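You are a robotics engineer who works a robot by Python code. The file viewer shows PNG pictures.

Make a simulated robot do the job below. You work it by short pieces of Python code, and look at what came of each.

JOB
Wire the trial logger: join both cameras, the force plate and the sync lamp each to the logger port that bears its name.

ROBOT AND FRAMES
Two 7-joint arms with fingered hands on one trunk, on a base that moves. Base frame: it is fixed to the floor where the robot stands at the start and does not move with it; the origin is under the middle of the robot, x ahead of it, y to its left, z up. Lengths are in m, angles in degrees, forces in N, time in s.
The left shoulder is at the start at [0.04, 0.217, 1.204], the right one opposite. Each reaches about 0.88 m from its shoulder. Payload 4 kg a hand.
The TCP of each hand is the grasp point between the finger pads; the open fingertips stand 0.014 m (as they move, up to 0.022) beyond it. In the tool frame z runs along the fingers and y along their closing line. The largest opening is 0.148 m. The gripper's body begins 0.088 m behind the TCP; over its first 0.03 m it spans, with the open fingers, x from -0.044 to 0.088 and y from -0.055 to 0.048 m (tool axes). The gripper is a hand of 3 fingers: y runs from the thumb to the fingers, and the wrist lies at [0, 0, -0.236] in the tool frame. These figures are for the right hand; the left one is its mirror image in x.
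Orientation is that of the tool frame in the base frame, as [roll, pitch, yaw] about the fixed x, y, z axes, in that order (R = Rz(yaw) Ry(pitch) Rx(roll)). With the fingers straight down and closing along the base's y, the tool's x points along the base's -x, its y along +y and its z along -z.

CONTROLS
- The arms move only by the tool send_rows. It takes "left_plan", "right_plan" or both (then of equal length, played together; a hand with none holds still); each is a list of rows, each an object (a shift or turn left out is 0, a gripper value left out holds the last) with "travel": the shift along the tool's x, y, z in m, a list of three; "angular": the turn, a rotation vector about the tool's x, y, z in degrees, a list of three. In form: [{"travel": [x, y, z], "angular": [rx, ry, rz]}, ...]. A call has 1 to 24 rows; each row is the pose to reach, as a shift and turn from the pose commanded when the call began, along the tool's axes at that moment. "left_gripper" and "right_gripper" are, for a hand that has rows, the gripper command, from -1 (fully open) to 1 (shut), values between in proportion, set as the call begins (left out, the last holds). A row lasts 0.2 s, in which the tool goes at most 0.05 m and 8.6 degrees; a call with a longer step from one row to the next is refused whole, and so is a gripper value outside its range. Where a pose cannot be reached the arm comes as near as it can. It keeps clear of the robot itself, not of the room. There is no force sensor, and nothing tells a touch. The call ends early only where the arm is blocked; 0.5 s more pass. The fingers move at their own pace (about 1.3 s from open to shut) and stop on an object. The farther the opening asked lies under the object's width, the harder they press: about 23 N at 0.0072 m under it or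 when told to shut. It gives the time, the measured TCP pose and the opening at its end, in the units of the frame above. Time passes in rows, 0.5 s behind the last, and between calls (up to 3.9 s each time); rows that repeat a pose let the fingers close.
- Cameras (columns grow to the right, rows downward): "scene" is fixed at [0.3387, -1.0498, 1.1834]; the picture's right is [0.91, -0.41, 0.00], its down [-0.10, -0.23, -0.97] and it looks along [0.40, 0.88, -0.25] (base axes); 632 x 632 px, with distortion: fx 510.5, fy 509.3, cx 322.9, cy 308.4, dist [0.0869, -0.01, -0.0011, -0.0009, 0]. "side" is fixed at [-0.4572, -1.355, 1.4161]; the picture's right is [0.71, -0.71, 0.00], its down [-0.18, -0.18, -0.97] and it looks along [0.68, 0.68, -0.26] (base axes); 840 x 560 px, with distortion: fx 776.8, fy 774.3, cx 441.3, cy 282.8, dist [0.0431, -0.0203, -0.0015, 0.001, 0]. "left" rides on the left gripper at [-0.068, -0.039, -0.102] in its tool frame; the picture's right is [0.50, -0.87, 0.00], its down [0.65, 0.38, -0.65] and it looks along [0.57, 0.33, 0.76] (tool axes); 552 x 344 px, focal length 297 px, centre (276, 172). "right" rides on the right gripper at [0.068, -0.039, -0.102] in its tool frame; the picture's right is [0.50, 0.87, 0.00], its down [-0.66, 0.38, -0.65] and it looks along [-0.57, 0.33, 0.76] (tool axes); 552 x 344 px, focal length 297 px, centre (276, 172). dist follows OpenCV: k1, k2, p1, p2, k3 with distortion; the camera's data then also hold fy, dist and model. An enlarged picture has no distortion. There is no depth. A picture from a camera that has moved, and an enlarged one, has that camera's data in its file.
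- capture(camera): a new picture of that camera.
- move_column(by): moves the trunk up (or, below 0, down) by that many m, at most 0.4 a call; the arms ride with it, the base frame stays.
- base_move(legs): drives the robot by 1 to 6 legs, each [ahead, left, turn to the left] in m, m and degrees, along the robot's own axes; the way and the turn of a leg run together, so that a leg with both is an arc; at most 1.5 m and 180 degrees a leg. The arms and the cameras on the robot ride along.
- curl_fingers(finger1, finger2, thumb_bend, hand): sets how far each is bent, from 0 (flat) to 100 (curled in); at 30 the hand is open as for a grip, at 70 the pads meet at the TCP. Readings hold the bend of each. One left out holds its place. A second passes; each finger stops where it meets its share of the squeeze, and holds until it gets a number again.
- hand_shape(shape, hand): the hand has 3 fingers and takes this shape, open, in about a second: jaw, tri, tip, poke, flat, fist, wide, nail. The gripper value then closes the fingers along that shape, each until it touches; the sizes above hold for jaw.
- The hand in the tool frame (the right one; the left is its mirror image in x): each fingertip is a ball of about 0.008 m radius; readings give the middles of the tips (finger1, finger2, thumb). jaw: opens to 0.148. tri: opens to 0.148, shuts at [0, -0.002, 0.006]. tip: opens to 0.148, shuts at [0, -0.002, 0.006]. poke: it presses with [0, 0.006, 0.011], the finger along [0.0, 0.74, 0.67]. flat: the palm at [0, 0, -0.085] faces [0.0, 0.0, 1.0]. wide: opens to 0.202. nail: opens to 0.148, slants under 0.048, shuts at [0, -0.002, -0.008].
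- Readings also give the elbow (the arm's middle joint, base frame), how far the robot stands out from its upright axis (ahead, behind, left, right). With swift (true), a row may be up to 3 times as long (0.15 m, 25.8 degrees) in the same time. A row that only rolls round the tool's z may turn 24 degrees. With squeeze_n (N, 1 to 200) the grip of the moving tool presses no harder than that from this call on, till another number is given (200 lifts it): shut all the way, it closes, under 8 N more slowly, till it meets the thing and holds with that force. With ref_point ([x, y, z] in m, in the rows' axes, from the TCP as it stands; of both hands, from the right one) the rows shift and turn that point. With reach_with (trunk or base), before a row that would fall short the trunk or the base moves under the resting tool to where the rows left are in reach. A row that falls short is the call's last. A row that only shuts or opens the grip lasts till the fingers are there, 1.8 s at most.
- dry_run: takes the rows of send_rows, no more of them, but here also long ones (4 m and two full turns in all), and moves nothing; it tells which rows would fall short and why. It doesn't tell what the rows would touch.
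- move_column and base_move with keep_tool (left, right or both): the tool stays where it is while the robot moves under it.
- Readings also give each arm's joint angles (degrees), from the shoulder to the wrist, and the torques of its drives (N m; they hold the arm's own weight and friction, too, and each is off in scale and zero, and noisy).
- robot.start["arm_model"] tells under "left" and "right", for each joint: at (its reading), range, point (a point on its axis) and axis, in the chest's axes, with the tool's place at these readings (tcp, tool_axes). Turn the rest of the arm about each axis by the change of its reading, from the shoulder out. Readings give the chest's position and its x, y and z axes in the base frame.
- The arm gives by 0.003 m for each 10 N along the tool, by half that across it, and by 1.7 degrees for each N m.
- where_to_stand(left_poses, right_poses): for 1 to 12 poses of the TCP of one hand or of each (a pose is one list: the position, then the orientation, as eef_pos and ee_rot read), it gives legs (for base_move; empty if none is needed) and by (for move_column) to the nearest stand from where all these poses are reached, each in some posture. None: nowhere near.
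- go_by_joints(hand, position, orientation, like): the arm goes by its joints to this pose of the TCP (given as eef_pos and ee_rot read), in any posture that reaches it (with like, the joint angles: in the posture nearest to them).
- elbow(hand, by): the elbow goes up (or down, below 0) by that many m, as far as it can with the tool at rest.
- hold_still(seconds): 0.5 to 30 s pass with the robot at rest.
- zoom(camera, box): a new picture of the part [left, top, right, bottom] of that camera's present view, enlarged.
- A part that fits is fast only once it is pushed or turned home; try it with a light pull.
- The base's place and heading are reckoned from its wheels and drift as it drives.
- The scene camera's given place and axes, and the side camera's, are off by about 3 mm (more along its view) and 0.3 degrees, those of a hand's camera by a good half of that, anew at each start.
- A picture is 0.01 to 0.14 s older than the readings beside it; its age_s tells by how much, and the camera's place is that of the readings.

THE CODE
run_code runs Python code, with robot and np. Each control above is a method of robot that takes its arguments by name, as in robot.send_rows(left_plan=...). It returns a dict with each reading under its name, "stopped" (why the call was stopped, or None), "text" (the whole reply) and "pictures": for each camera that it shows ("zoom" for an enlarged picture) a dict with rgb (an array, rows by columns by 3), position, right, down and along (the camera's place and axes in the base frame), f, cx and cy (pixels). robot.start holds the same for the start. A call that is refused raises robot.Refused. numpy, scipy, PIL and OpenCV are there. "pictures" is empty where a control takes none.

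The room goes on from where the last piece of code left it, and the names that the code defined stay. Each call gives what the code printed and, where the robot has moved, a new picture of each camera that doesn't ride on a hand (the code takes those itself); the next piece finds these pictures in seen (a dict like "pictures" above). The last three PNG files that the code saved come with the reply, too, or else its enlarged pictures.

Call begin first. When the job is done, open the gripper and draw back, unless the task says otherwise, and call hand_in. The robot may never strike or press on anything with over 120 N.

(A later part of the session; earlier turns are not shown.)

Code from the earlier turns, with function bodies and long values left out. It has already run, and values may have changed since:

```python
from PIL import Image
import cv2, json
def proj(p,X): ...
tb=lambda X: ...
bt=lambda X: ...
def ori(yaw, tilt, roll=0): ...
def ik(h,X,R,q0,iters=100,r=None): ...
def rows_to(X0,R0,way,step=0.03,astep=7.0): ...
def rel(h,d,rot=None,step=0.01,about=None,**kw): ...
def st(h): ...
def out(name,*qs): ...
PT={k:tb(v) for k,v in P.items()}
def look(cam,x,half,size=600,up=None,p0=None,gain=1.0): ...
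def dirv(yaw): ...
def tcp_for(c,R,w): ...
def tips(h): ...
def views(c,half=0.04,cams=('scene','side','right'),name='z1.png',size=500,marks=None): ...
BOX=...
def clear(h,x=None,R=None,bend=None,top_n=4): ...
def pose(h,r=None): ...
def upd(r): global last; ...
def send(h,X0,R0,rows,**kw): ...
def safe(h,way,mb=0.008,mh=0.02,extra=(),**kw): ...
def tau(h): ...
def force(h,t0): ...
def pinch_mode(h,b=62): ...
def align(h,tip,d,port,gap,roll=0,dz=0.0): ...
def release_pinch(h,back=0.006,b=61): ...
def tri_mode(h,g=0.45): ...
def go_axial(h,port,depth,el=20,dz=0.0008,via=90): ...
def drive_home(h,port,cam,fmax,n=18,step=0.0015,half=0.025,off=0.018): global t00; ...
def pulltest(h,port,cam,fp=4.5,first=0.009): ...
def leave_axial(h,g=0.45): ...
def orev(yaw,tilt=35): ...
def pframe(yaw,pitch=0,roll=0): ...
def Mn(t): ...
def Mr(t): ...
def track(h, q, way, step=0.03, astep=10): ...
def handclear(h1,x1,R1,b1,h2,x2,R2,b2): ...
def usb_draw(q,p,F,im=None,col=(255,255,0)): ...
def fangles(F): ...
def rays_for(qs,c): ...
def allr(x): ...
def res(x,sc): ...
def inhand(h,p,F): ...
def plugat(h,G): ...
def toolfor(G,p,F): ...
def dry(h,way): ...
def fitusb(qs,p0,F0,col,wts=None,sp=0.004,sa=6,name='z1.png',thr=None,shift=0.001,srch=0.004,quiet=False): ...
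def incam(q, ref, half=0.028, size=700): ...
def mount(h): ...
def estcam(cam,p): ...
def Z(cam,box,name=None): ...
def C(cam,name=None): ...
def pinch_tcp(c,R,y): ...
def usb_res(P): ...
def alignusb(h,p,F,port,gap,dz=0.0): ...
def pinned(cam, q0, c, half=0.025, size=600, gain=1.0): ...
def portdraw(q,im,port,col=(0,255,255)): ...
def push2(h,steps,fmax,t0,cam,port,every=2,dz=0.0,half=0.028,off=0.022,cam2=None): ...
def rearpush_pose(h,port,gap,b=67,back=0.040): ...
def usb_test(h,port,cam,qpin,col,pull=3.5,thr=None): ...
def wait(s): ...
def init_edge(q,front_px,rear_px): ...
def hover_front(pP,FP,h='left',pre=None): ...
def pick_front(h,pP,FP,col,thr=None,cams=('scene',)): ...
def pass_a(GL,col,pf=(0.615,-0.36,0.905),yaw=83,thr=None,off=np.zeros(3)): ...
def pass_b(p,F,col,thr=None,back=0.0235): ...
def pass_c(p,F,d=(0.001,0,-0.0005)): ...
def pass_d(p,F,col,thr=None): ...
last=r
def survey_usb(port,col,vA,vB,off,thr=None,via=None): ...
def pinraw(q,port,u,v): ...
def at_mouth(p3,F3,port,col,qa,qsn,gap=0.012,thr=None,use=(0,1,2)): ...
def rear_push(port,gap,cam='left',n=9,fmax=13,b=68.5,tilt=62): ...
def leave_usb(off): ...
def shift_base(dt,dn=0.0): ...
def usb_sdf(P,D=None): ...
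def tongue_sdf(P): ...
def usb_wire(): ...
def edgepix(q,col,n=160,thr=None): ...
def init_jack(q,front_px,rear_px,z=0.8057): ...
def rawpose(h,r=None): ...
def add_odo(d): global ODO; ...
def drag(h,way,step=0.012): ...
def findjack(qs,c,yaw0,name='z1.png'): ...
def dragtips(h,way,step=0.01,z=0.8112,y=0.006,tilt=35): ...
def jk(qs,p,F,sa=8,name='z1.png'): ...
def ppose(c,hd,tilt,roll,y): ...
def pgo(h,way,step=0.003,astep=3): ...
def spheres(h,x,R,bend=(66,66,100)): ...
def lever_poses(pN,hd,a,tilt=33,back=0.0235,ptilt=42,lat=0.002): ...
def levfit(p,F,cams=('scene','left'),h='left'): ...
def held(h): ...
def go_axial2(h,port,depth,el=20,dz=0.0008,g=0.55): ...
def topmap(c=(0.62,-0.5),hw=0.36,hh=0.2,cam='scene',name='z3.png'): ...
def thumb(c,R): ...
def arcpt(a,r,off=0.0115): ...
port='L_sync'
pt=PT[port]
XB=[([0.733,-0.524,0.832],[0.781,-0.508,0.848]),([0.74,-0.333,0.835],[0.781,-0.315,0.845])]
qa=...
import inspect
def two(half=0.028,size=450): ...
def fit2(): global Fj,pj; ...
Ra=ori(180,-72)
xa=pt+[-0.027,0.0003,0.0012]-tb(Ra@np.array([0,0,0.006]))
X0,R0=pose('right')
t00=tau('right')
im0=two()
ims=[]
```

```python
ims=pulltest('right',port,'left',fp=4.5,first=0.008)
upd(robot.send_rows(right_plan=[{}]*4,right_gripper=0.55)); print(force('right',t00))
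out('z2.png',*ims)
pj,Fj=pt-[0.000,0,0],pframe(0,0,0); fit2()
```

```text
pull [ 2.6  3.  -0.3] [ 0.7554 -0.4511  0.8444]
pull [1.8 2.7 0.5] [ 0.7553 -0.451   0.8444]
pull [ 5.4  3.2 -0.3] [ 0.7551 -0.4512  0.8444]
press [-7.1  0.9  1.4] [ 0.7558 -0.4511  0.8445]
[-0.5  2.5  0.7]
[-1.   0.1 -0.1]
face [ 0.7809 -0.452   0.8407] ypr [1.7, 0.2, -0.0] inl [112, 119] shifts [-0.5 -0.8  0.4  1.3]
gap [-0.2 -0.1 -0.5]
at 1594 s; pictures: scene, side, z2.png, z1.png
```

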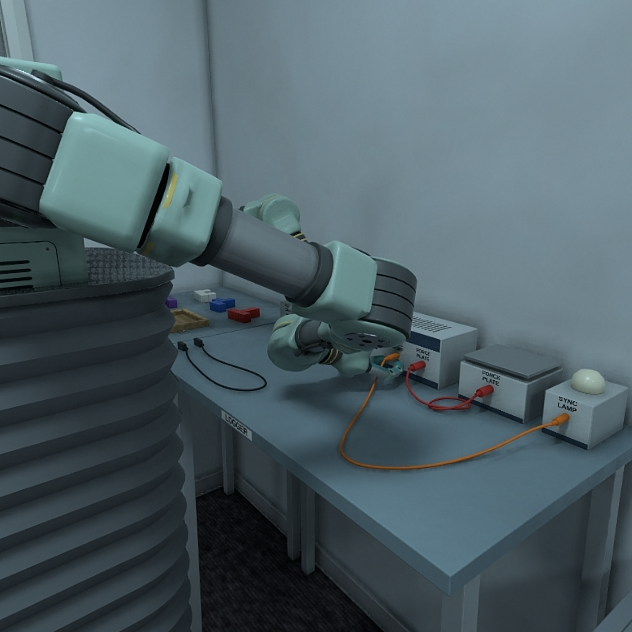

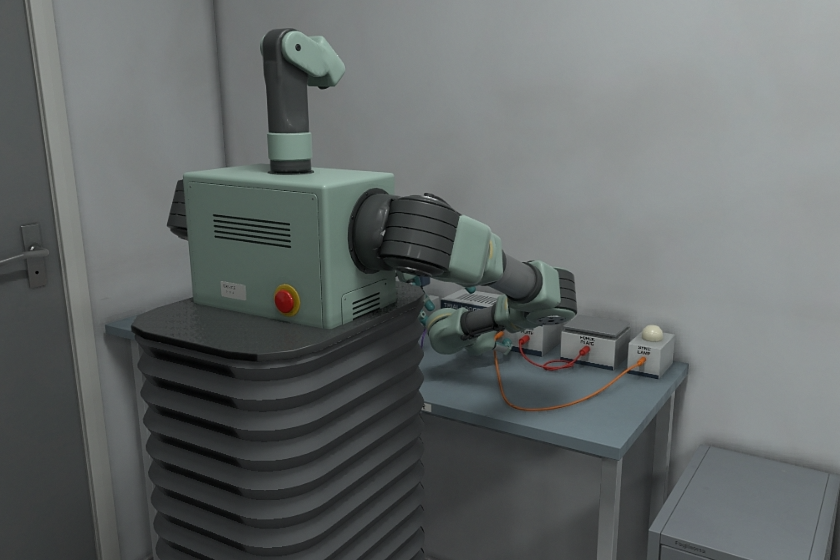

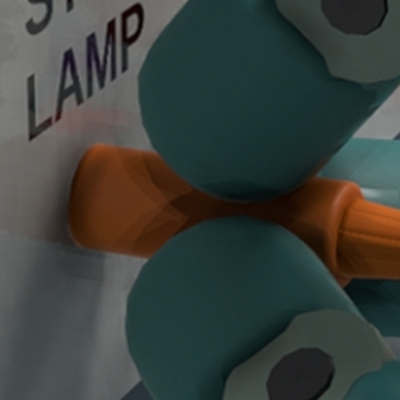

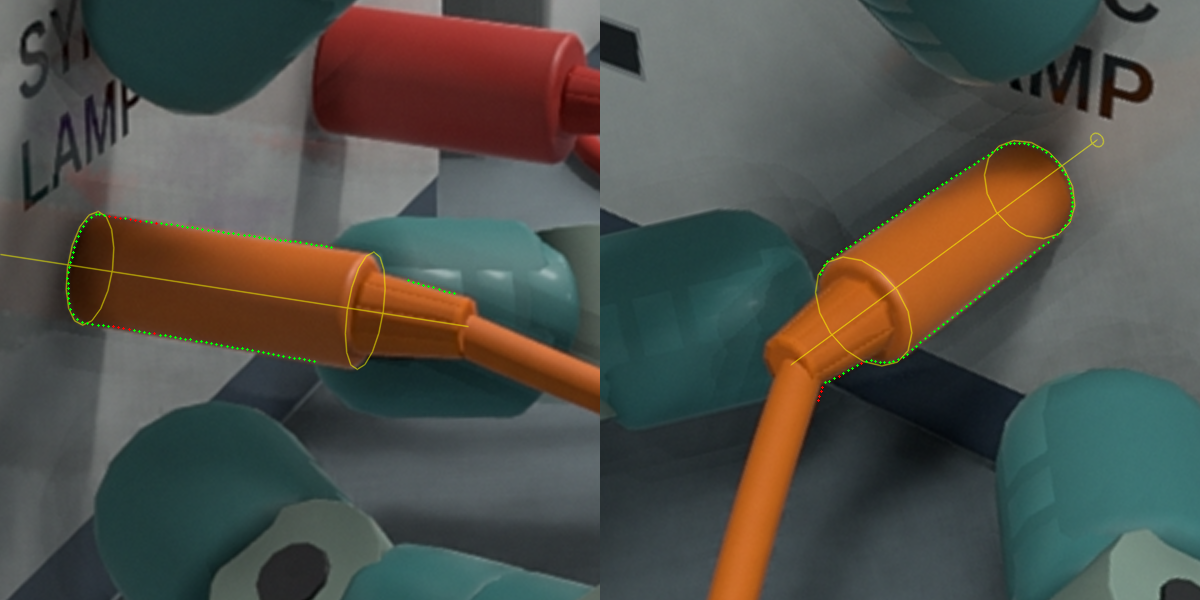

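```python
leave_axial('right',g=0.5); st('right'); st('left')
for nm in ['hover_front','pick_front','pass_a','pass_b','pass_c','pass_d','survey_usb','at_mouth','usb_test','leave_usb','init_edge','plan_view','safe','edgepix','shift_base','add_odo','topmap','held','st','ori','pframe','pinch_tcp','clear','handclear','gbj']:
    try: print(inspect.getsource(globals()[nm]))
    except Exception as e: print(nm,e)
print(XB)
```

```text
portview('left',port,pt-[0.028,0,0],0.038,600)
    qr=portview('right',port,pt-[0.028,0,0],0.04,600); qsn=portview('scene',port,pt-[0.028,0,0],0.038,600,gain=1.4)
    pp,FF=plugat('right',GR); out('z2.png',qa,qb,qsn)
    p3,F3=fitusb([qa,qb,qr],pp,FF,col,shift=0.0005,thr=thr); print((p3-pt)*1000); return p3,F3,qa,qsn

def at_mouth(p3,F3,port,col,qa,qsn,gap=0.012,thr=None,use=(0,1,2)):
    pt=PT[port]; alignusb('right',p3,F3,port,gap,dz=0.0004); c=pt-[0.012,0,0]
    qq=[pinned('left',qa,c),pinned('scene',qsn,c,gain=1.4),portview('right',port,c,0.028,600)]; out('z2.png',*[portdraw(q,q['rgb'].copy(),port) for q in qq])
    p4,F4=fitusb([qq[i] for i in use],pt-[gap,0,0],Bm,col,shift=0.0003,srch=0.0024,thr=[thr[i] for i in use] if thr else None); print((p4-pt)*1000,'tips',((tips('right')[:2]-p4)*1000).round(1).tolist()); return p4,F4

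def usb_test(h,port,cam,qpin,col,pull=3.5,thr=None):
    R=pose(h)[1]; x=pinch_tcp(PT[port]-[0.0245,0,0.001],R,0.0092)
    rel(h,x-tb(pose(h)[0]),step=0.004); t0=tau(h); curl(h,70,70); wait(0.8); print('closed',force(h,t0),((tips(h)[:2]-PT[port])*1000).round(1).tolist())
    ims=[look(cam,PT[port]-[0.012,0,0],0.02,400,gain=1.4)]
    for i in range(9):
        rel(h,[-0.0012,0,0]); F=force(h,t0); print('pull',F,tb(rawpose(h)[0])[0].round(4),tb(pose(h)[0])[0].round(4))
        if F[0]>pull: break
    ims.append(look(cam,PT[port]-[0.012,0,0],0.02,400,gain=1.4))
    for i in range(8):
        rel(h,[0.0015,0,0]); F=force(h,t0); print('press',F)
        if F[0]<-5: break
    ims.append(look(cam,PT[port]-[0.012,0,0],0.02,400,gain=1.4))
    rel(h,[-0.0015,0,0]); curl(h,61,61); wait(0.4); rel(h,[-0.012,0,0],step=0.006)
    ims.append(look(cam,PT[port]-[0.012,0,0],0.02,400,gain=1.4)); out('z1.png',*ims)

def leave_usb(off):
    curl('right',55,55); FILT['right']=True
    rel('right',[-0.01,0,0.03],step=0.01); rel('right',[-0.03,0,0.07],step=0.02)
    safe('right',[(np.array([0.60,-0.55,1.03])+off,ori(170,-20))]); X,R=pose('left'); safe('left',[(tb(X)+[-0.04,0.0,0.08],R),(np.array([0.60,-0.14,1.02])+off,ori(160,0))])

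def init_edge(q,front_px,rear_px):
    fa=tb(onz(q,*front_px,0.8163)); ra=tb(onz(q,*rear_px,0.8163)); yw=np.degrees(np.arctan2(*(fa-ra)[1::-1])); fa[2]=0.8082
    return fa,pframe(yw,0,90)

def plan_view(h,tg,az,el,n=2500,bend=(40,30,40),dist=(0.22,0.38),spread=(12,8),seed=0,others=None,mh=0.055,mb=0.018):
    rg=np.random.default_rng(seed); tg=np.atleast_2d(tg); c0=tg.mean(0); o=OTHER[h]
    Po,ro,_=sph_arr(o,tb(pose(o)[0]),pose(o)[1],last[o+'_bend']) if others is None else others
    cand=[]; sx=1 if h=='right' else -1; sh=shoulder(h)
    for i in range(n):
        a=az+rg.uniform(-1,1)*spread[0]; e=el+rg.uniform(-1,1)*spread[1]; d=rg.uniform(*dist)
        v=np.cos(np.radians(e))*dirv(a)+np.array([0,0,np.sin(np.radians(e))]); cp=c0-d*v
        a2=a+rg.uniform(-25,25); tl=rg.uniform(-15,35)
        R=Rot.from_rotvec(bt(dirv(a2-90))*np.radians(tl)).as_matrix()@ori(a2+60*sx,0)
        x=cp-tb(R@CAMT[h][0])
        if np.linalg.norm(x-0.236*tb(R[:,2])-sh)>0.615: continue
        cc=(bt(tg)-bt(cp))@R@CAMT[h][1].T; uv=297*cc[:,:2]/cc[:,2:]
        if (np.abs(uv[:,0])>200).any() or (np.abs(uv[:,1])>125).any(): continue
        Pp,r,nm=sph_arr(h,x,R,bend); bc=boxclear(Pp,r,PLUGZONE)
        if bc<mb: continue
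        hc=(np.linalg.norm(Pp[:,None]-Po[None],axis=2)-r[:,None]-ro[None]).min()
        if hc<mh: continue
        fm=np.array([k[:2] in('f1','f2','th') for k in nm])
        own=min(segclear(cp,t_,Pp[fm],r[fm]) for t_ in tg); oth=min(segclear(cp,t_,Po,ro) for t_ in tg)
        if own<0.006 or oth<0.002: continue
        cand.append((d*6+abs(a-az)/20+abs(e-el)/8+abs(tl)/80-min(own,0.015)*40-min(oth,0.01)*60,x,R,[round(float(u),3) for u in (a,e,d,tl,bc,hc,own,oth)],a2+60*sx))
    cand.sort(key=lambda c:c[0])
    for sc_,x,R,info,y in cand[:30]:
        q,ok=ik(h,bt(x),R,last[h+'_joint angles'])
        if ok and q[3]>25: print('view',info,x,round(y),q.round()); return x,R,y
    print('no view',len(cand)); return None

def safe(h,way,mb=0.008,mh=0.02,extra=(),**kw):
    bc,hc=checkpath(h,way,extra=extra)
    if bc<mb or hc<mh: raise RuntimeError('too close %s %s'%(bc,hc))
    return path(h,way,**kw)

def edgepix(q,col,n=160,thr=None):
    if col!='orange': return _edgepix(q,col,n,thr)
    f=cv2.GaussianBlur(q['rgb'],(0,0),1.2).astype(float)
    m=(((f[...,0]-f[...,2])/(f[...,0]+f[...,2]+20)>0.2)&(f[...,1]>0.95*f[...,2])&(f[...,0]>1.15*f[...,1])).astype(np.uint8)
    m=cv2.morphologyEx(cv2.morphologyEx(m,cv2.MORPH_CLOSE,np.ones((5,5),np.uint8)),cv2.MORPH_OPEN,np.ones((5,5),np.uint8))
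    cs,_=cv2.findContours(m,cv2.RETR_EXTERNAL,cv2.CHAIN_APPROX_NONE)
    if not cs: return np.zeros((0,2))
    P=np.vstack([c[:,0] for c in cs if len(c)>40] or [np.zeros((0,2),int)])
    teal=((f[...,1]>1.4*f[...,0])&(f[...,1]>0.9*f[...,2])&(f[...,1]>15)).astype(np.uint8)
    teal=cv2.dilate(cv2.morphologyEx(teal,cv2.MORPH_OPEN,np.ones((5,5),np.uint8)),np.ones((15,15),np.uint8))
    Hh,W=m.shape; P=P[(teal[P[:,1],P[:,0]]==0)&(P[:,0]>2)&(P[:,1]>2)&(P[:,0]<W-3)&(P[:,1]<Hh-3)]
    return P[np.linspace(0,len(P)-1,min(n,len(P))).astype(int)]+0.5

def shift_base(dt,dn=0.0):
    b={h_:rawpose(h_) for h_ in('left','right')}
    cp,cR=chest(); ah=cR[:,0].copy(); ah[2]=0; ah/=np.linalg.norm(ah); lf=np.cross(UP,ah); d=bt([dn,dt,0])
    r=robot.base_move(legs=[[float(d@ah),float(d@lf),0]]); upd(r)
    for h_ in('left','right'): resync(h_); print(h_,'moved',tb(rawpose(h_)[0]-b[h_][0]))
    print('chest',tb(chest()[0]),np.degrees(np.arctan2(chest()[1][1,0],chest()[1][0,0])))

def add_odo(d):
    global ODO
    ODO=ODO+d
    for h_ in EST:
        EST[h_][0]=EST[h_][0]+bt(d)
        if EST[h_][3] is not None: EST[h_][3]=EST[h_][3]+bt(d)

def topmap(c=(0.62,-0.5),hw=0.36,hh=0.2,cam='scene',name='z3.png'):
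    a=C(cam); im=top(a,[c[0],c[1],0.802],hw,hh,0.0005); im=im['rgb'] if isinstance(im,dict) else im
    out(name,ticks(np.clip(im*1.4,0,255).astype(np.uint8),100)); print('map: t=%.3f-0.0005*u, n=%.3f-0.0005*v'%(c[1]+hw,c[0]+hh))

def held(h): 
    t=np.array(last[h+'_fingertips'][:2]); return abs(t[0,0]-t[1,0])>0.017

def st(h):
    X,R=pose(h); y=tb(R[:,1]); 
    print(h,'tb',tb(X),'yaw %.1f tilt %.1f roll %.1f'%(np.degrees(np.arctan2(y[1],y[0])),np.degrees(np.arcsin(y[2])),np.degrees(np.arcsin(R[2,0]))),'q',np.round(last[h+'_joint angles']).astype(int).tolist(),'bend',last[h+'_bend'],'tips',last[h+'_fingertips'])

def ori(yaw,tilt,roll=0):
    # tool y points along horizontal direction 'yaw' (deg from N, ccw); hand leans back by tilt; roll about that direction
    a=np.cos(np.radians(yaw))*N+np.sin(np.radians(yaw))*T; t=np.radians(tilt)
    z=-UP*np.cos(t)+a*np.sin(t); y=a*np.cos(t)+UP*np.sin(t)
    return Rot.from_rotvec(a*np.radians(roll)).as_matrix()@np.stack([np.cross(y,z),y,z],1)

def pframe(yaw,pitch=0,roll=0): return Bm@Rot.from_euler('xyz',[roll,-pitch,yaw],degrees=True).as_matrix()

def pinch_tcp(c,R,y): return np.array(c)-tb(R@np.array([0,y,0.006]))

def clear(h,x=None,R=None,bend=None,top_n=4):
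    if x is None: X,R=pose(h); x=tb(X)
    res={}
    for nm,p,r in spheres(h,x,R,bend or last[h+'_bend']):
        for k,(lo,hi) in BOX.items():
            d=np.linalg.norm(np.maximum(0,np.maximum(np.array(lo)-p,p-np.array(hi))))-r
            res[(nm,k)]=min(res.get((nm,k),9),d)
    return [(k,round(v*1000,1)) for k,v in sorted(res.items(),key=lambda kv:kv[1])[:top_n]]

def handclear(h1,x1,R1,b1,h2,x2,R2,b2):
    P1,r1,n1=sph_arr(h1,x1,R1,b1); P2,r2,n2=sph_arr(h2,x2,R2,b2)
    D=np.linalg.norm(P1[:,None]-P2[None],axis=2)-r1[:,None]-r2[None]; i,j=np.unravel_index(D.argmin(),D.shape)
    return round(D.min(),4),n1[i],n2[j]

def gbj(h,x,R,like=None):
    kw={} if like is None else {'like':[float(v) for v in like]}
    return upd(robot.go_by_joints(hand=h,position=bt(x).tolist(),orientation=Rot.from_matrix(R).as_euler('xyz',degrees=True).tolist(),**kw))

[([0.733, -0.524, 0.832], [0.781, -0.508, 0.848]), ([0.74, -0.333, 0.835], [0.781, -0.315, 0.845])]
at 1598 s; pictures: scene, side
```

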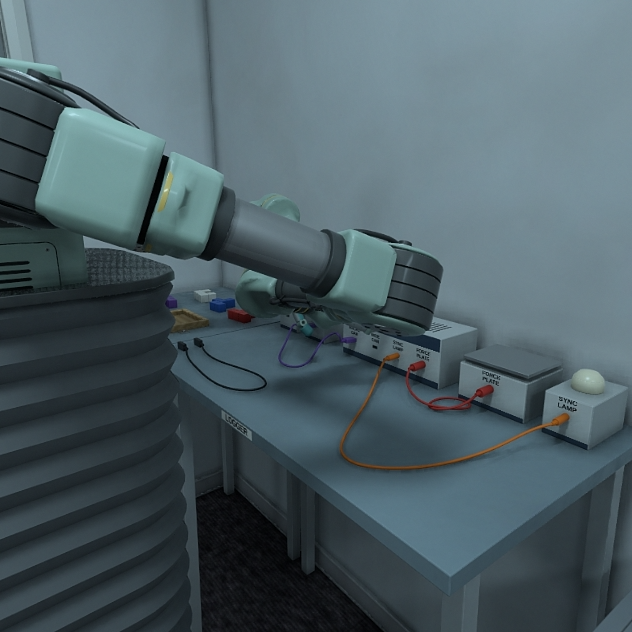

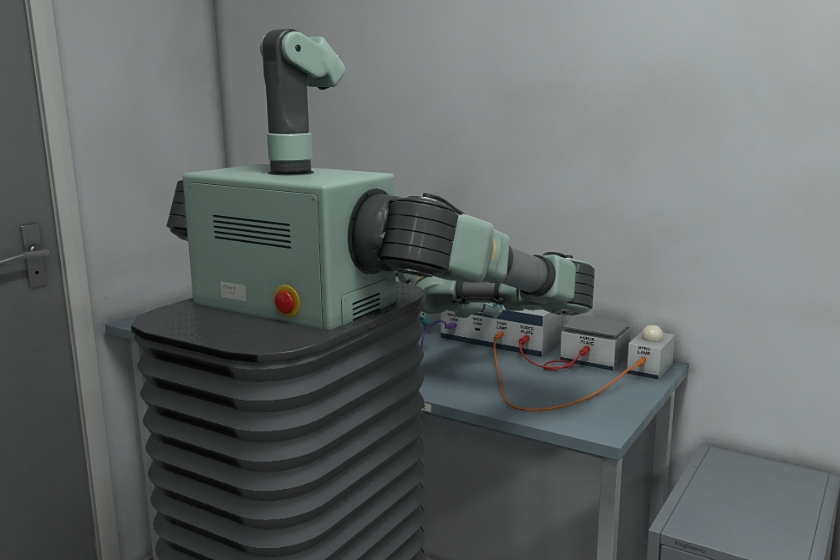

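```python
st('right'); st('left')
```

```text
right tb [ 0.7036 -0.4517  0.9434] yaw 179.5 tilt -71.9 roll -0.1 q [68, 20, -98, 112, 31, -114, -44] bend [60.0, 60.0, 60.0] tips [[0.0231, 0.0122, 0.0061], [-0.0239, 0.0144, 0.0058], [0.0007, -0.0273, 0.0062]]
left tb [ 0.7166 -0.3192  0.9046] yaw -126.6 tilt 15.2 roll 26.8 q [66, 31, -66, 83, -125, 81, 79] bend [40.0, 30.0, 38.0] tips [[-0.0547, 0.0319, 0.0059], [0.0701, 0.0413, 0.0062], [0.0002, -0.063, 0.0054]]
at 1598 s; pictures: none, as the robot has not moved
```

```python
KIND='usb'; col='black'
XB=XB+[([0.740,-0.458,0.834],[0.781,-0.446,0.846])]
safe('right',[(np.array([0.60,-0.55,1.03]),ori(170,-20))])
upd(robot.hand_shape(shape='jaw',hand='right')); pinch_mode('right',59); st('right')
X,R=pose('left'); safe('left',[(tb(X)+[-0.04,0.0,0.08],R),(np.array([0.60,-0.14,1.02]),ori(160,0))]); 
pinch_mode('left',63.5); st('left')
for yw in (90,):
    R=ori(yw,-35)
    for n_ in (0.55,0.51):
        xg=tcp_for(np.array([n_,-0.035,0.8129]),R,0.006); print(n_,ik('left',bt(xg),R,last['left_joint angles']))
safe('left',[(np.array([0.55,-0.06,1.0]),ori(120,-15)),(np.array([0.54,-0.03,0.96]),ori(90,-30))],step=0.02); st('left')
a=C('left'); Image.fromarray(a['rgb']).resize((1104,688),Image.BICUBIC).save('z1.png')
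topmap(c=(0.6,-0.05),hw=0.36,hh=0.2,cam='left')
```

```text
right tb [ 0.6003 -0.5509  1.0301] yaw 169.8 tilt -19.9 roll -0.0 q [91, 34, -80, 119, 119, -125, -43] bend [59.0, 59.0, 100.0] tips [[0.0254, 0.0142, 0.0062], [-0.0253, 0.0143, 0.0061], [-0.0008, 0.0289, -0.0389]]
left tb [ 0.6004 -0.1403  1.0203] yaw 160.0 tilt -0.0 roll -0.0 q [100, 48, -94, 101, -120, 112, -5] bend [63.0, 63.0, 100.0] tips [[-0.0183, 0.0102, 0.006], [0.0174, 0.0109, 0.0058], [0.0005, 0.0294, -0.0382]]
0.55 (array([  65.7349,   65.9474,  -89.5019,   78.9916,  -78.4345,   74.8881,
       -114.0862]), True)
0.51 (array([  64.8833,   71.814 ,  -91.4307,   88.1373,  -77.5038,   69.8999,
       -110.9021]), True)
left tb [ 0.5404 -0.03    0.9598] yaw 90.0 tilt -30.0 roll 0.1 q [86, 74, -91, 93, -89, 92, -104] bend [63.0, 63.0, 100.0] tips [[-0.0183, 0.0102, 0.006], [0.0174, 0.0109, 0.0058], [0.0003, 0.0278, -0.0381]]
map: t=0.310-0.0005*u, n=0.800-0.0005*v
at 1622 s; pictures: scene, side, z1.png, z3.png
```

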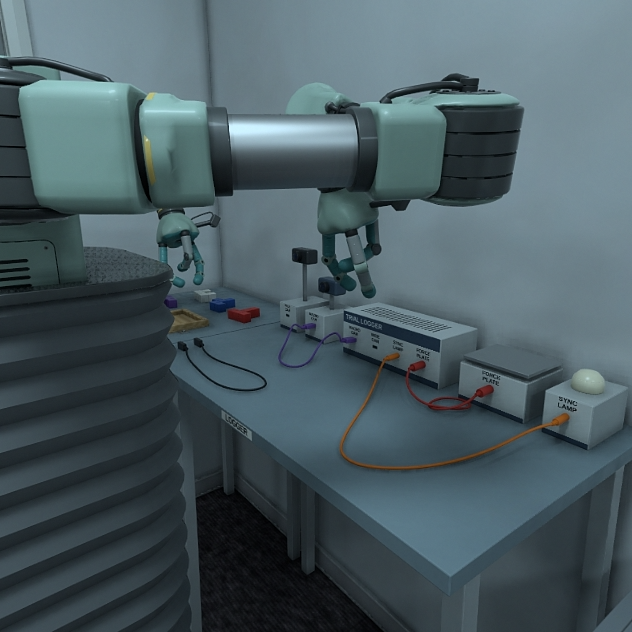

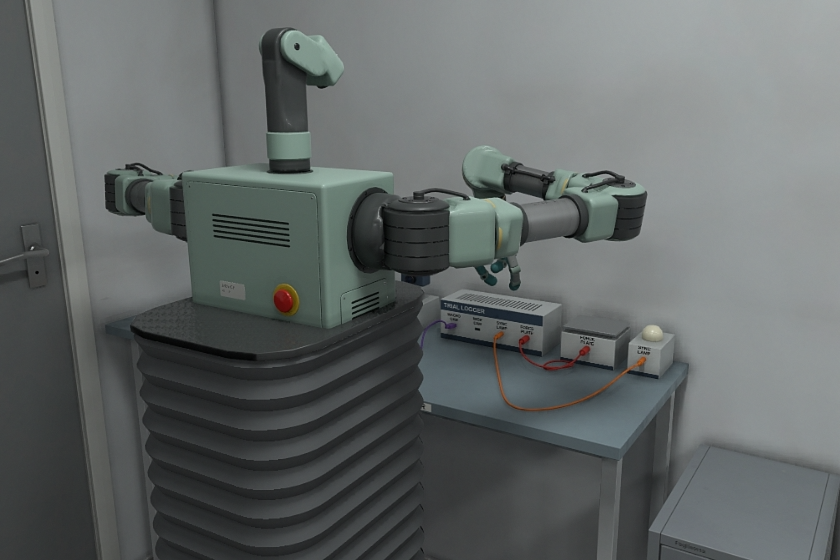

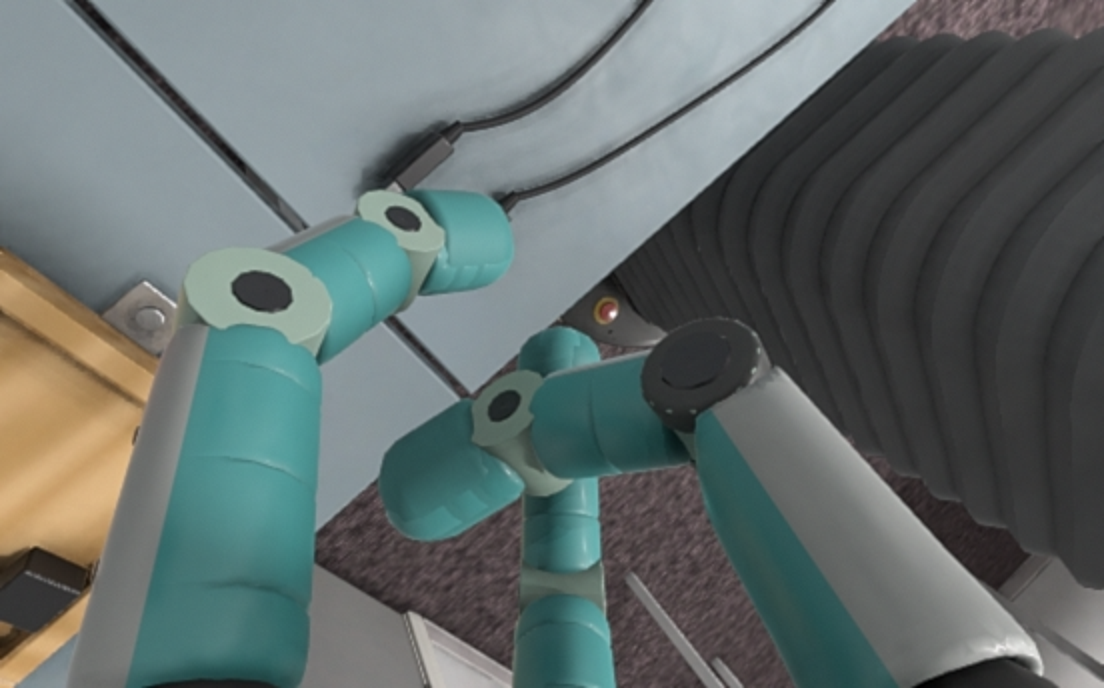

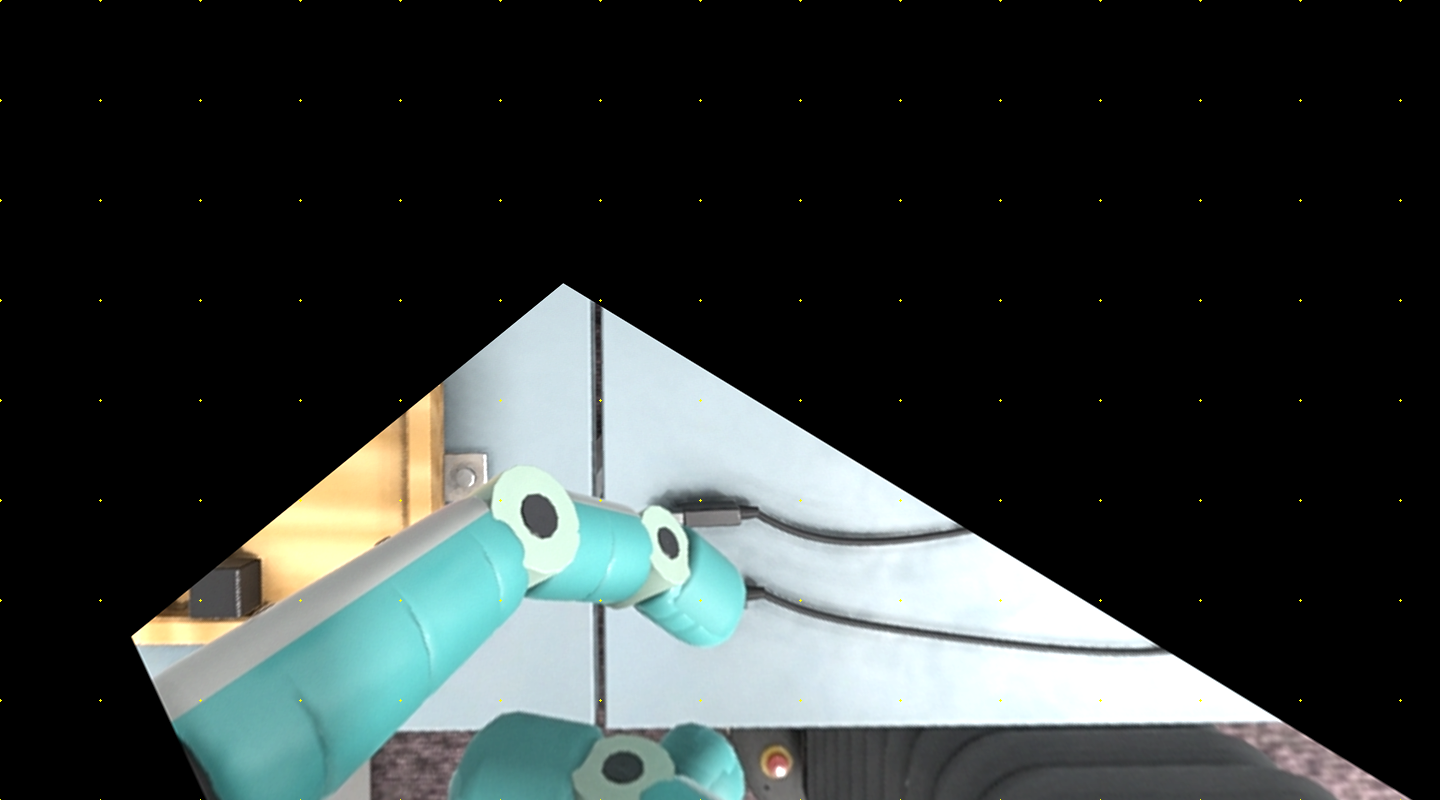

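```python
BOX['tray']=([0.47,0.066,0.80],[0.70,0.35,0.825])
print(BOX.keys())
rel('left',[-0.03,0.04,0.0],step=0.02)
a=look('left',[0.53,-0.035,0.808],0.04,600); b=look('scene',[0.53,-0.035,0.808],0.04,600,gain=1.5)
out('z1.png',a,b)
c=look('scene',PT['L_wide'],0.018,450,gain=1.6); d=look('side',PT['L_wide'],0.018,450,gain=1.4); e=look('scene',PT['wide_dev'],0.018,450,gain=1.6)
out('z2.png',c,d,e)
```

```text
dict_keys(['logger', 'macro', 'macrocam', 'wide', 'widecam', 'force', 'sync', 'wall', 'table', 'tray'])
at 1624 s; pictures: scene, side, z1.png, z2.png
```

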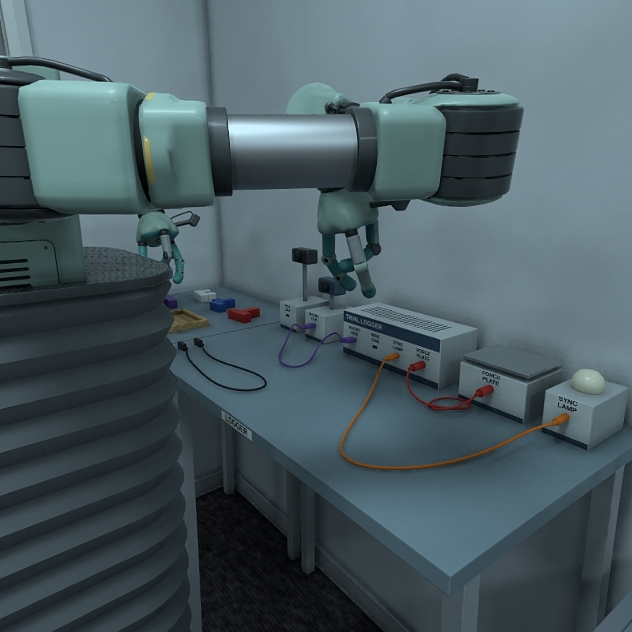

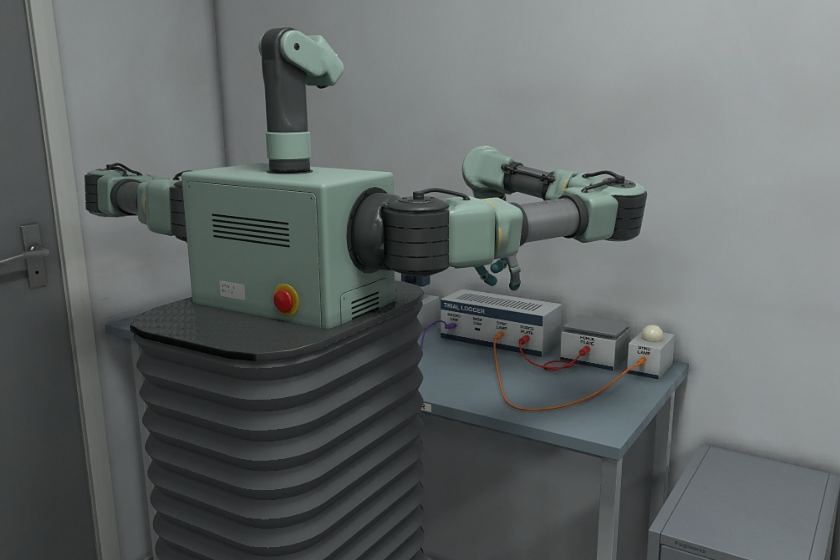

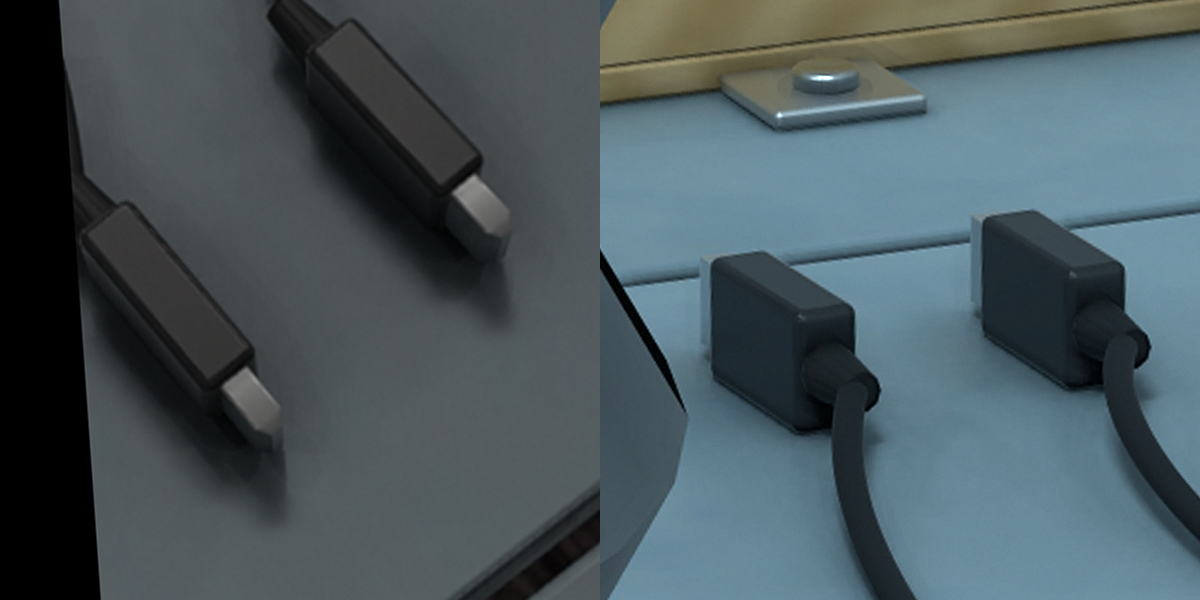

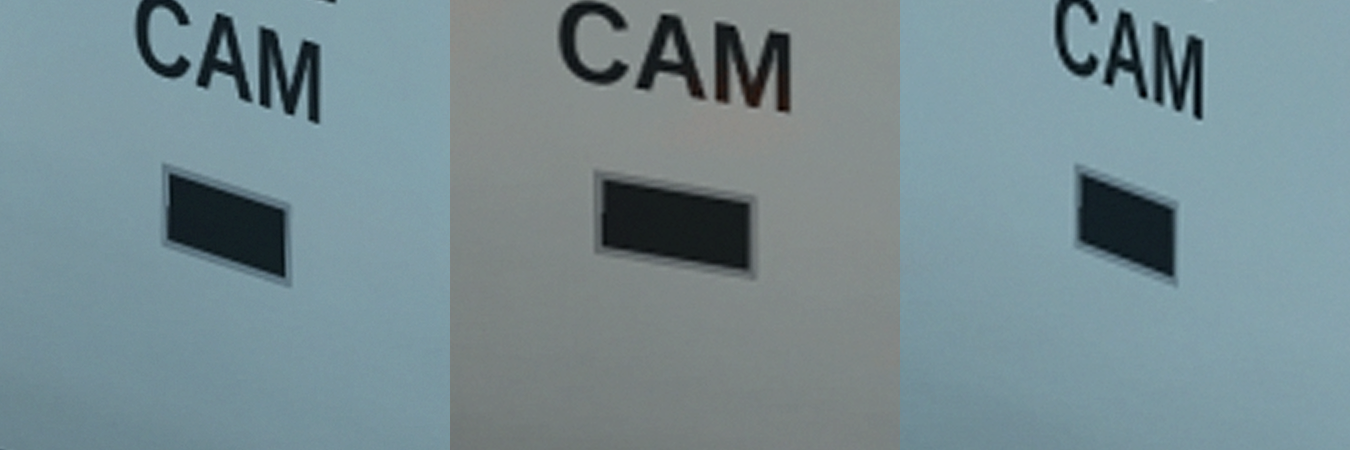

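```python
if 'fitusb0' not in globals(): fitusb0=fitusb; edgepix0=edgepix
PRIOR=[None,None]
def edgepix(q,col,n=160,thr=None):
    if col!='black': return edgepix0(q,col,n,thr)
    f=cv2.GaussianBlur(q['rgb'].astype(np.float32),(0,0),1.5); g=np.log(f.mean(2)+6)
    dx=cv2.Sobel(g,cv2.CV_32F,1,0)/8; dy=cv2.Sobel(g,cv2.CV_32F,0,1)/8; t=(thr or 0.022)*10000
    E=cv2.Canny((dx*10000).astype(np.int16),(dy*10000).astype(np.int16),t*0.6,t,L2gradient=True)
    teal=((f[...,1]>1.4*f[...,0])&(f[...,1]>0.9*f[...,2])&(f[...,1]>15)).astype(np.uint8)
    teal=cv2.dilate(cv2.morphologyEx(teal,cv2.MORPH_OPEN,np.ones((5,5),np.uint8)),np.ones((13,13),np.uint8))
    blank=cv2.dilate((q['rgb'].max(2)==0).astype(np.uint8),np.ones((13,13),np.uint8)) if (q['rgb'].max(2)==0).mean()>0.003 else 0*teal
    v,u=np.nonzero((E>0)&(teal==0)&(blank==0)); P=np.c_[u,v]+0.5; G=np.c_[dx[v,u],dy[v,u]]; G/=np.linalg.norm(G,axis=1)[:,None]+1e-9
    p0,F0=PRIOR; X=bt(p0); A,B=proj(q,np.array([X-F0[:,0]*0.006,X-F0[:,0]*0.028]))
    s=np.clip((P-A)@(B-A)/((B-A)@(B-A)),0,1); D=P-(A+s[:,None]*(B-A)); d=np.linalg.norm(D,axis=1)
    sc=q['f']/np.linalg.norm(X-q['position'])
    # inside must be dark
    I=np.clip((P-G*5).astype(int),0,np.array(g.shape[::-1])-1); ins=f[I[:,1],I[:,0]]
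    k=((D*G).sum(1)/(d+1e-6)>0.3)&(d<0.017*sc)&(ins.max(1)<95)&(ins.max(1)<1.6*ins.min(1)+6)
    P=P[k]
    return P[np.linspace(0,len(P)-1,min(int(n*1.6),len(P))).astype(int)] if len(P) else P
def fitusb(qs,p0,F0,col,**kw):
    PRIOR[:]=[np.array(p0),F0]; return fitusb0(qs,p0,F0,col,**kw)
pP,FP=init_edge(a,(462,175),(334,38)); print(pP,fangles(FP))
qs=views(pP-0.014*dirv(fangles(FP)[0]),0.03,cams=('left','scene'),name='z2.png',size=600)
pP,FP=fitusb(qs,pP,FP,col)
```

```text
[ 0.5042 -0.0339  0.8082] (np.float64(93.5), np.float64(-0.0), np.float64(90.0))
face [ 0.5075 -0.0323  0.8076] ypr [92.5, -0.1, 90.2] inl [61, 123] shifts [-0.3 -0.8 -0.2  0.7]
at 1624 s; pictures: z2.png, z1.png
```

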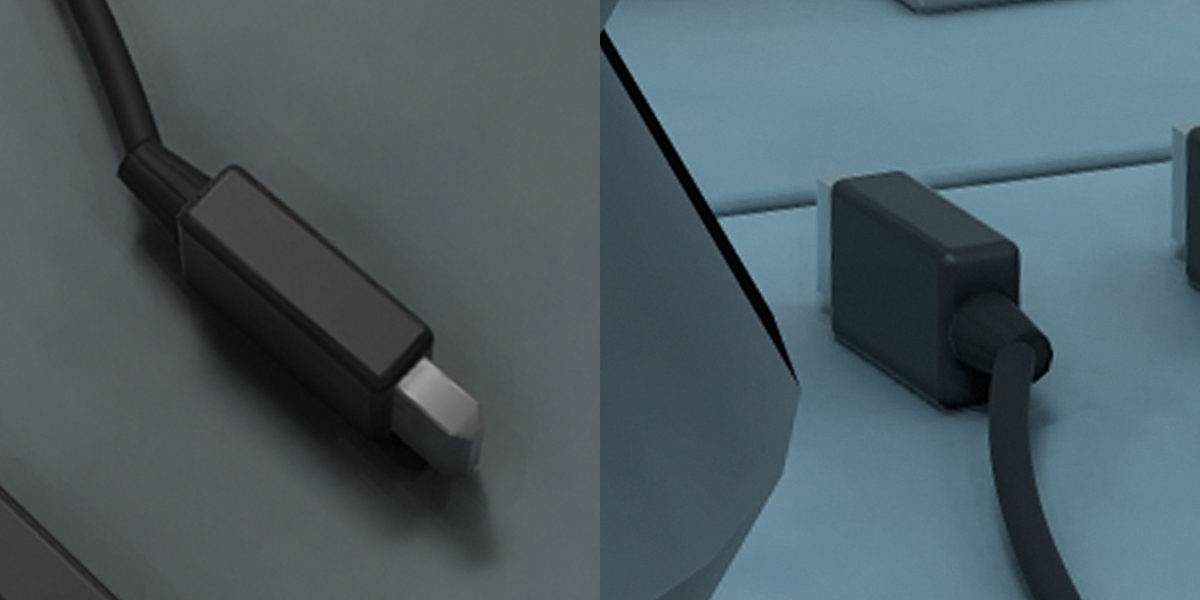

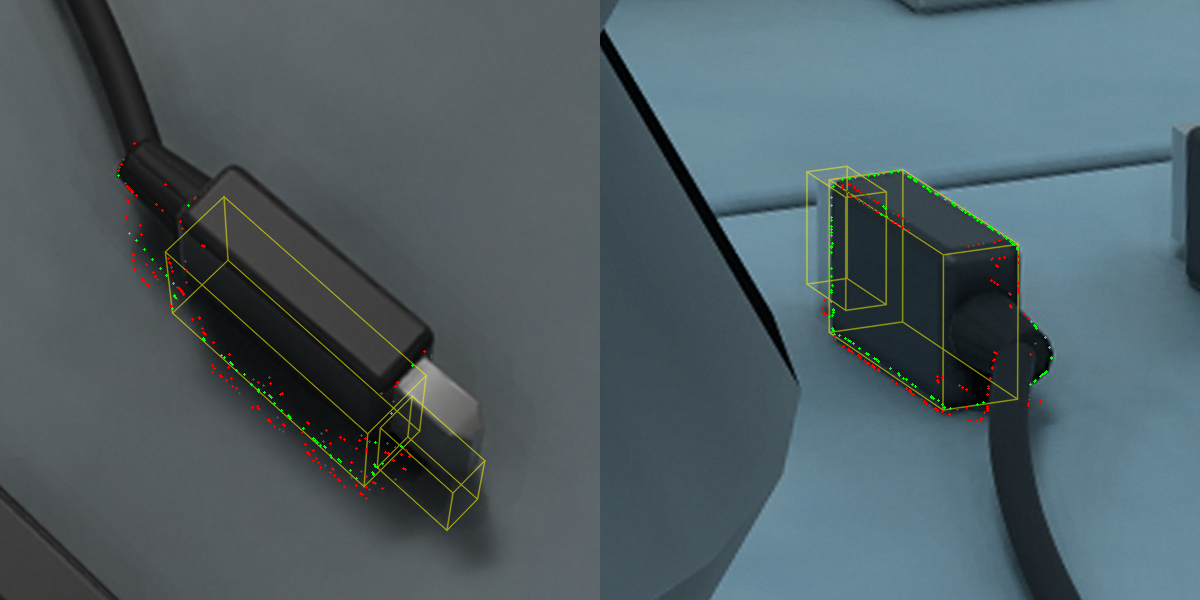

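```python
def edgepix(q,col,n=160,thr=None):
    if col!='black': return edgepix0(q,col,n,thr)
    f=cv2.GaussianBlur(q['rgb'].astype(np.float32),(0,0),1.4); g=np.sqrt(f.mean(2)+4)
    dx=cv2.Sobel(g,cv2.CV_32F,1,0)/8; dy=cv2.Sobel(g,cv2.CV_32F,0,1)/8; t=(thr or 0.09)*5000
    E=cv2.Canny((dx*5000).astype(np.int16),(dy*5000).astype(np.int16),t*0.7,t,L2gradient=True)
    teal=((f[...,1]>1.4*f[...,0])&(f[...,1]>0.9*f[...,2])&(f[...,1]>15)).astype(np.uint8)
    teal=cv2.dilate(cv2.morphologyEx(teal,cv2.MORPH_OPEN,np.ones((5,5),np.uint8)),np.ones((13,13),np.uint8))
    bl=(q['rgb'].max(2)==0); blank=cv2.dilate(bl.astype(np.uint8),np.ones((13,13),np.uint8)) if bl.mean()>0.003 else 0*teal
    v,u=np.nonzero((E>0)&(teal==0)&(blank==0)); P=np.c_[u,v]+0.5; G=np.c_[dx[v,u],dy[v,u]]; m=np.linalg.norm(G,axis=1); G/=m[:,None]+1e-9
    lim=np.array(g.shape[::-1])-1
    def at(A,Q): I=np.clip(Q.astype(int),0,lim); return A[I[:,1],I[:,0]]
    side=np.maximum(at(dx,P+5*G)*G[:,0]+at(dy,P+5*G)*G[:,1],at(dx,P-5*G)*G[:,0]+at(dy,P-5*G)*G[:,1])
    p0,F0=PRIOR; X=bt(p0); A,B=proj(q,np.array([X-F0[:,0]*0.006,X-F0[:,0]*0.028]))
    s=np.clip((P-A)@(B-A)/((B-A)@(B-A)),0,1); D=P-(A+s[:,None]*(B-A)); d=np.linalg.norm(D,axis=1)
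    sc=q['f']/np.linalg.norm(X-q['position']); ins=at(f,P-4*G)
    k=((D*G).sum(1)/(d+1e-6)>0.3)&(d<0.017*sc)&(ins.max(1)<110)&(ins.max(1)<1.6*ins.min(1)+6)&(m-np.maximum(side,0)>(thr or 0.09)*0.8)
    P=P[k]
    return P[np.linspace(0,len(P)-1,min(int(n*1.6),len(P))).astype(int)] if len(P) else P
pA,FA=init_edge(a,(462,175),(334,38))
pA,FA=fitusb(qs,pA,FA,col,name='z3.png')
pP,FP=init_edge(a,(232,368),(106,222)); print(pP,fangles(FP))
qs2=views(pP-0.014*dirv(fangles(FP)[0]),0.03,cams=('left','scene'),name='z2.png',size=600)
pP,FP=fitusb(qs2,pP,FP,col)
```

```text
face [ 0.5055 -0.0341  0.8087] ypr [93.0, 0.6, 88.3] inl [207, 157] shifts [-1.2  0.2 -1.4  0.5]
[ 0.5439 -0.031   0.8082] (np.float64(93.2), np.float64(-0.0), np.float64(90.0))
face [ 0.5455 -0.0313  0.8086] ypr [92.0, 0.5, 89.6] inl [141, 176] shifts [-1.6 -0.3 -1.7  0.6]
at 1624 s; pictures: z3.png, z2.png, z1.png
```

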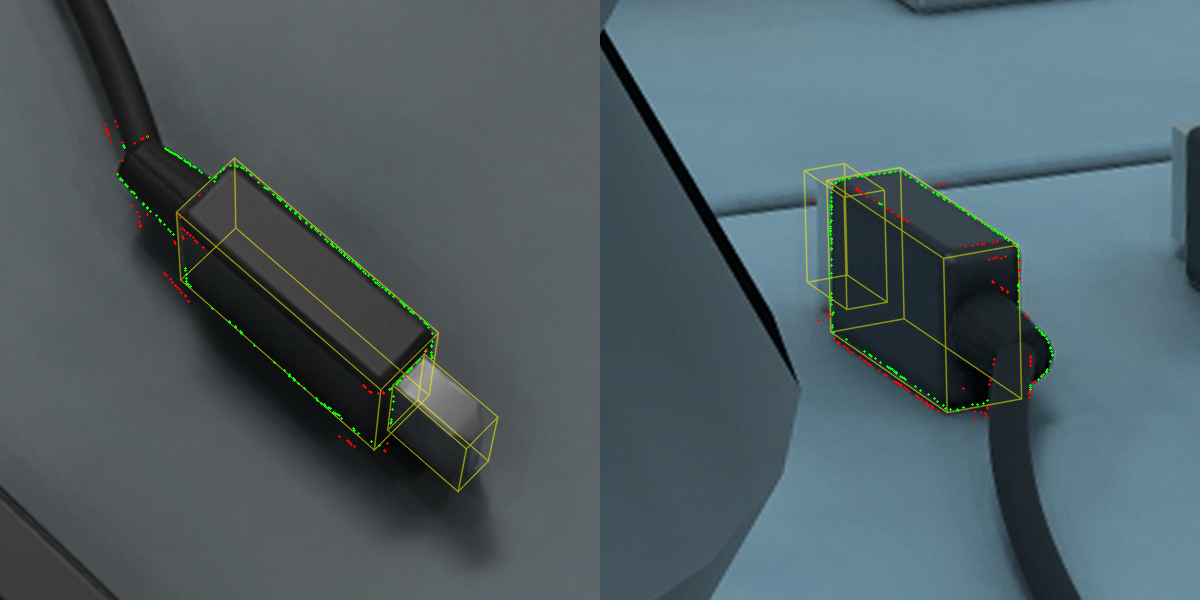

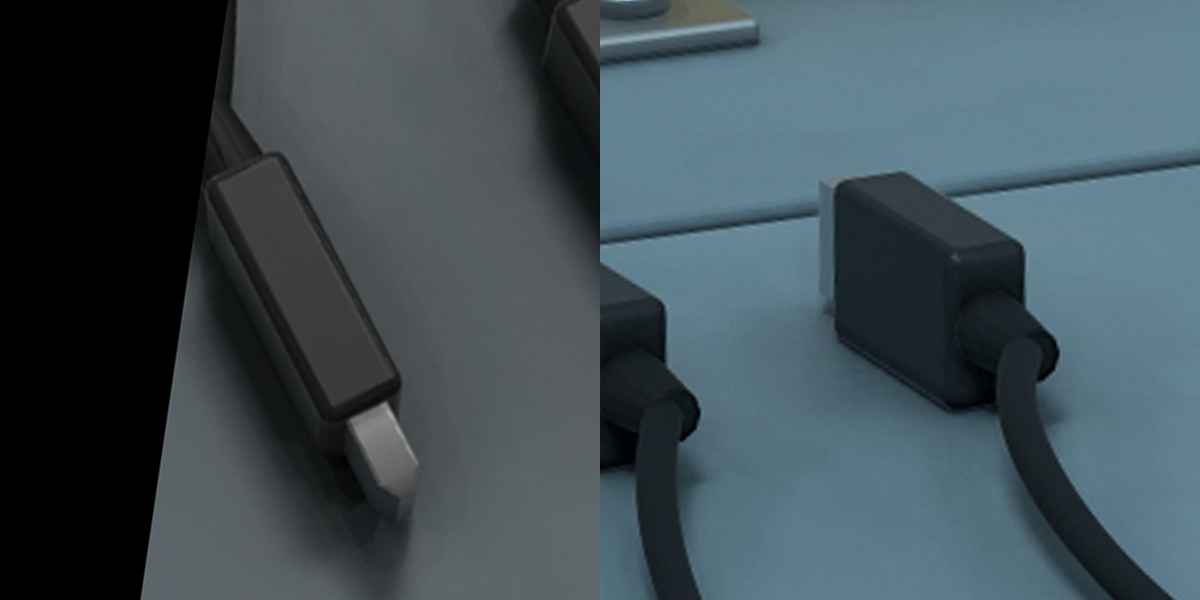

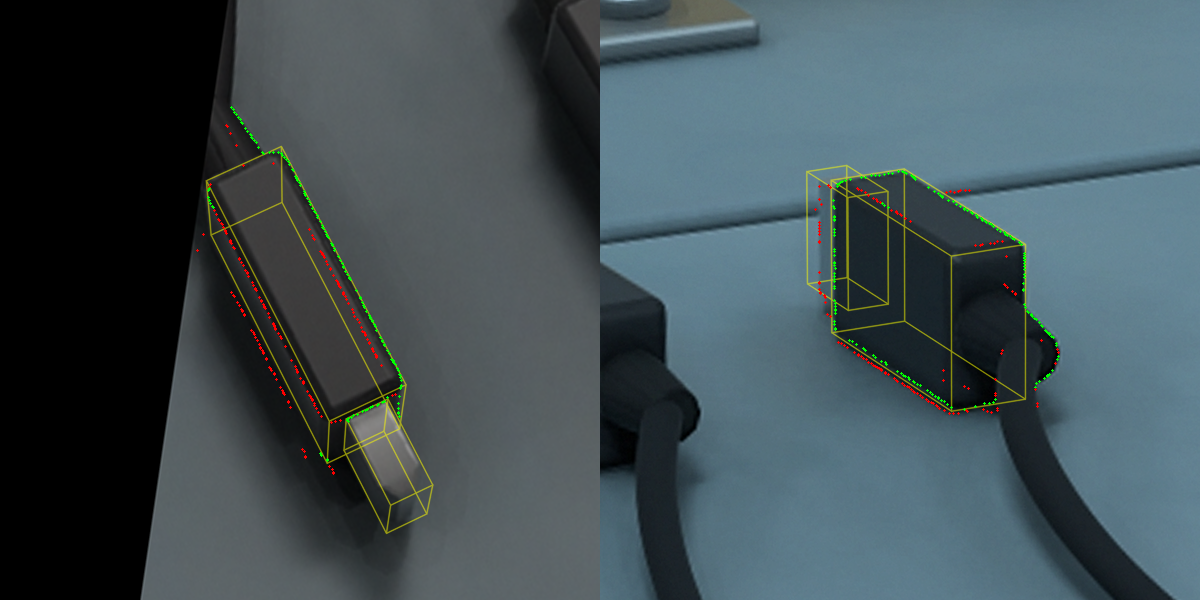

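```python
BOX['Ba']=([pA[0]-0.0035,pA[1]-0.04,0.80],[pA[0]+0.0055,pA[1]+0.0105,0.8165])
for tl in (-35,-28,-20):
  for b in (63.5,66,68.5):
    yw=fangles(FP)[0]; R=ori(yw,tl); c=pP-0.0045*dirv(yw); c[2]=0.8129; xg=tcp_for(c,R,0.006)
    print(tl,b,clear('left',xg,R,[b,b,100],5))
```

```text
-35 63.5 [(('f21', 'Ba'), np.float64(-2.8)), (('f20', 'Ba'), np.float64(0.3)), (('f10', 'table'), np.float64(1.7)), (('f20', 'table'), np.float64(1.7)), (('f11', 'table'), np.float64(8.7))]
-35 66 [(('f21', 'Ba'), np.float64(-0.1)), (('f10', 'table'), np.float64(3.0)), (('f20', 'table'), np.float64(3.0)), (('f20', 'Ba'), np.float64(3.9)), (('f11', 'table'), np.float64(9.2))]
-35 68.5 [(('f21', 'Ba'), np.float64(2.9)), (('f10', 'table'), np.float64(6.7)), (('f20', 'table'), np.float64(6.7)), (('f20', 'Ba'), np.float64(6.7)), (('f11', 'table'), np.float64(11.3))]
-28 63.5 [(('f21', 'Ba'), np.float64(-2.3)), (('f20', 'Ba'), np.float64(0.4)), (('f10', 'table'), np.float64(2.0)), (('f20', 'table'), np.float64(2.0)), (('f11', 'table'), np.float64(10.6))]
-28 66 [(('f21', 'Ba'), np.float64(0.4)), (('f10', 'table'), np.float64(3.2)), (('f20', 'table'), np.float64(3.2)), (('f20', 'Ba'), np.float64(4.0)), (('f11', 'table'), np.float64(10.9))]
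-28 68.5 [(('f21', 'Ba'), np.float64(3.6)), (('f10', 'table'), np.float64(6.8)), (('f20', 'table'), np.float64(6.8)), (('f20', 'Ba'), np.float64(7.0)), (('f11', 'table'), np.float64(12.9))]
-20 63.5 [(('f21', 'Ba'), np.float64(-1.2)), (('f20', 'Ba'), np.float64(0.6)), (('f10', 'table'), np.float64(2.5)), (('f20', 'table'), np.float64(2.5)), (('f11', 'table'), np.float64(12.7))]
-20 66 [(('f21', 'Ba'), np.float64(1.3)), (('f10', 'table'), np.float64(3.3)), (('f20', 'table'), np.float64(3.3)), (('f20', 'Ba'), np.float64(4.2)), (('f11', 'table'), np.float64(12.6))]
-20 68.5 [(('f21', 'Ba'), np.float64(4.5)), (('f10', 'table'), np.float64(7.0)), (('f20', 'table'), np.float64(7.0)), (('f20', 'Ba'), np.float64(7.3)), (('f11', 'table'), np.float64(14.6))]
at 1624 s; pictures: none, as the robot has not moved
```

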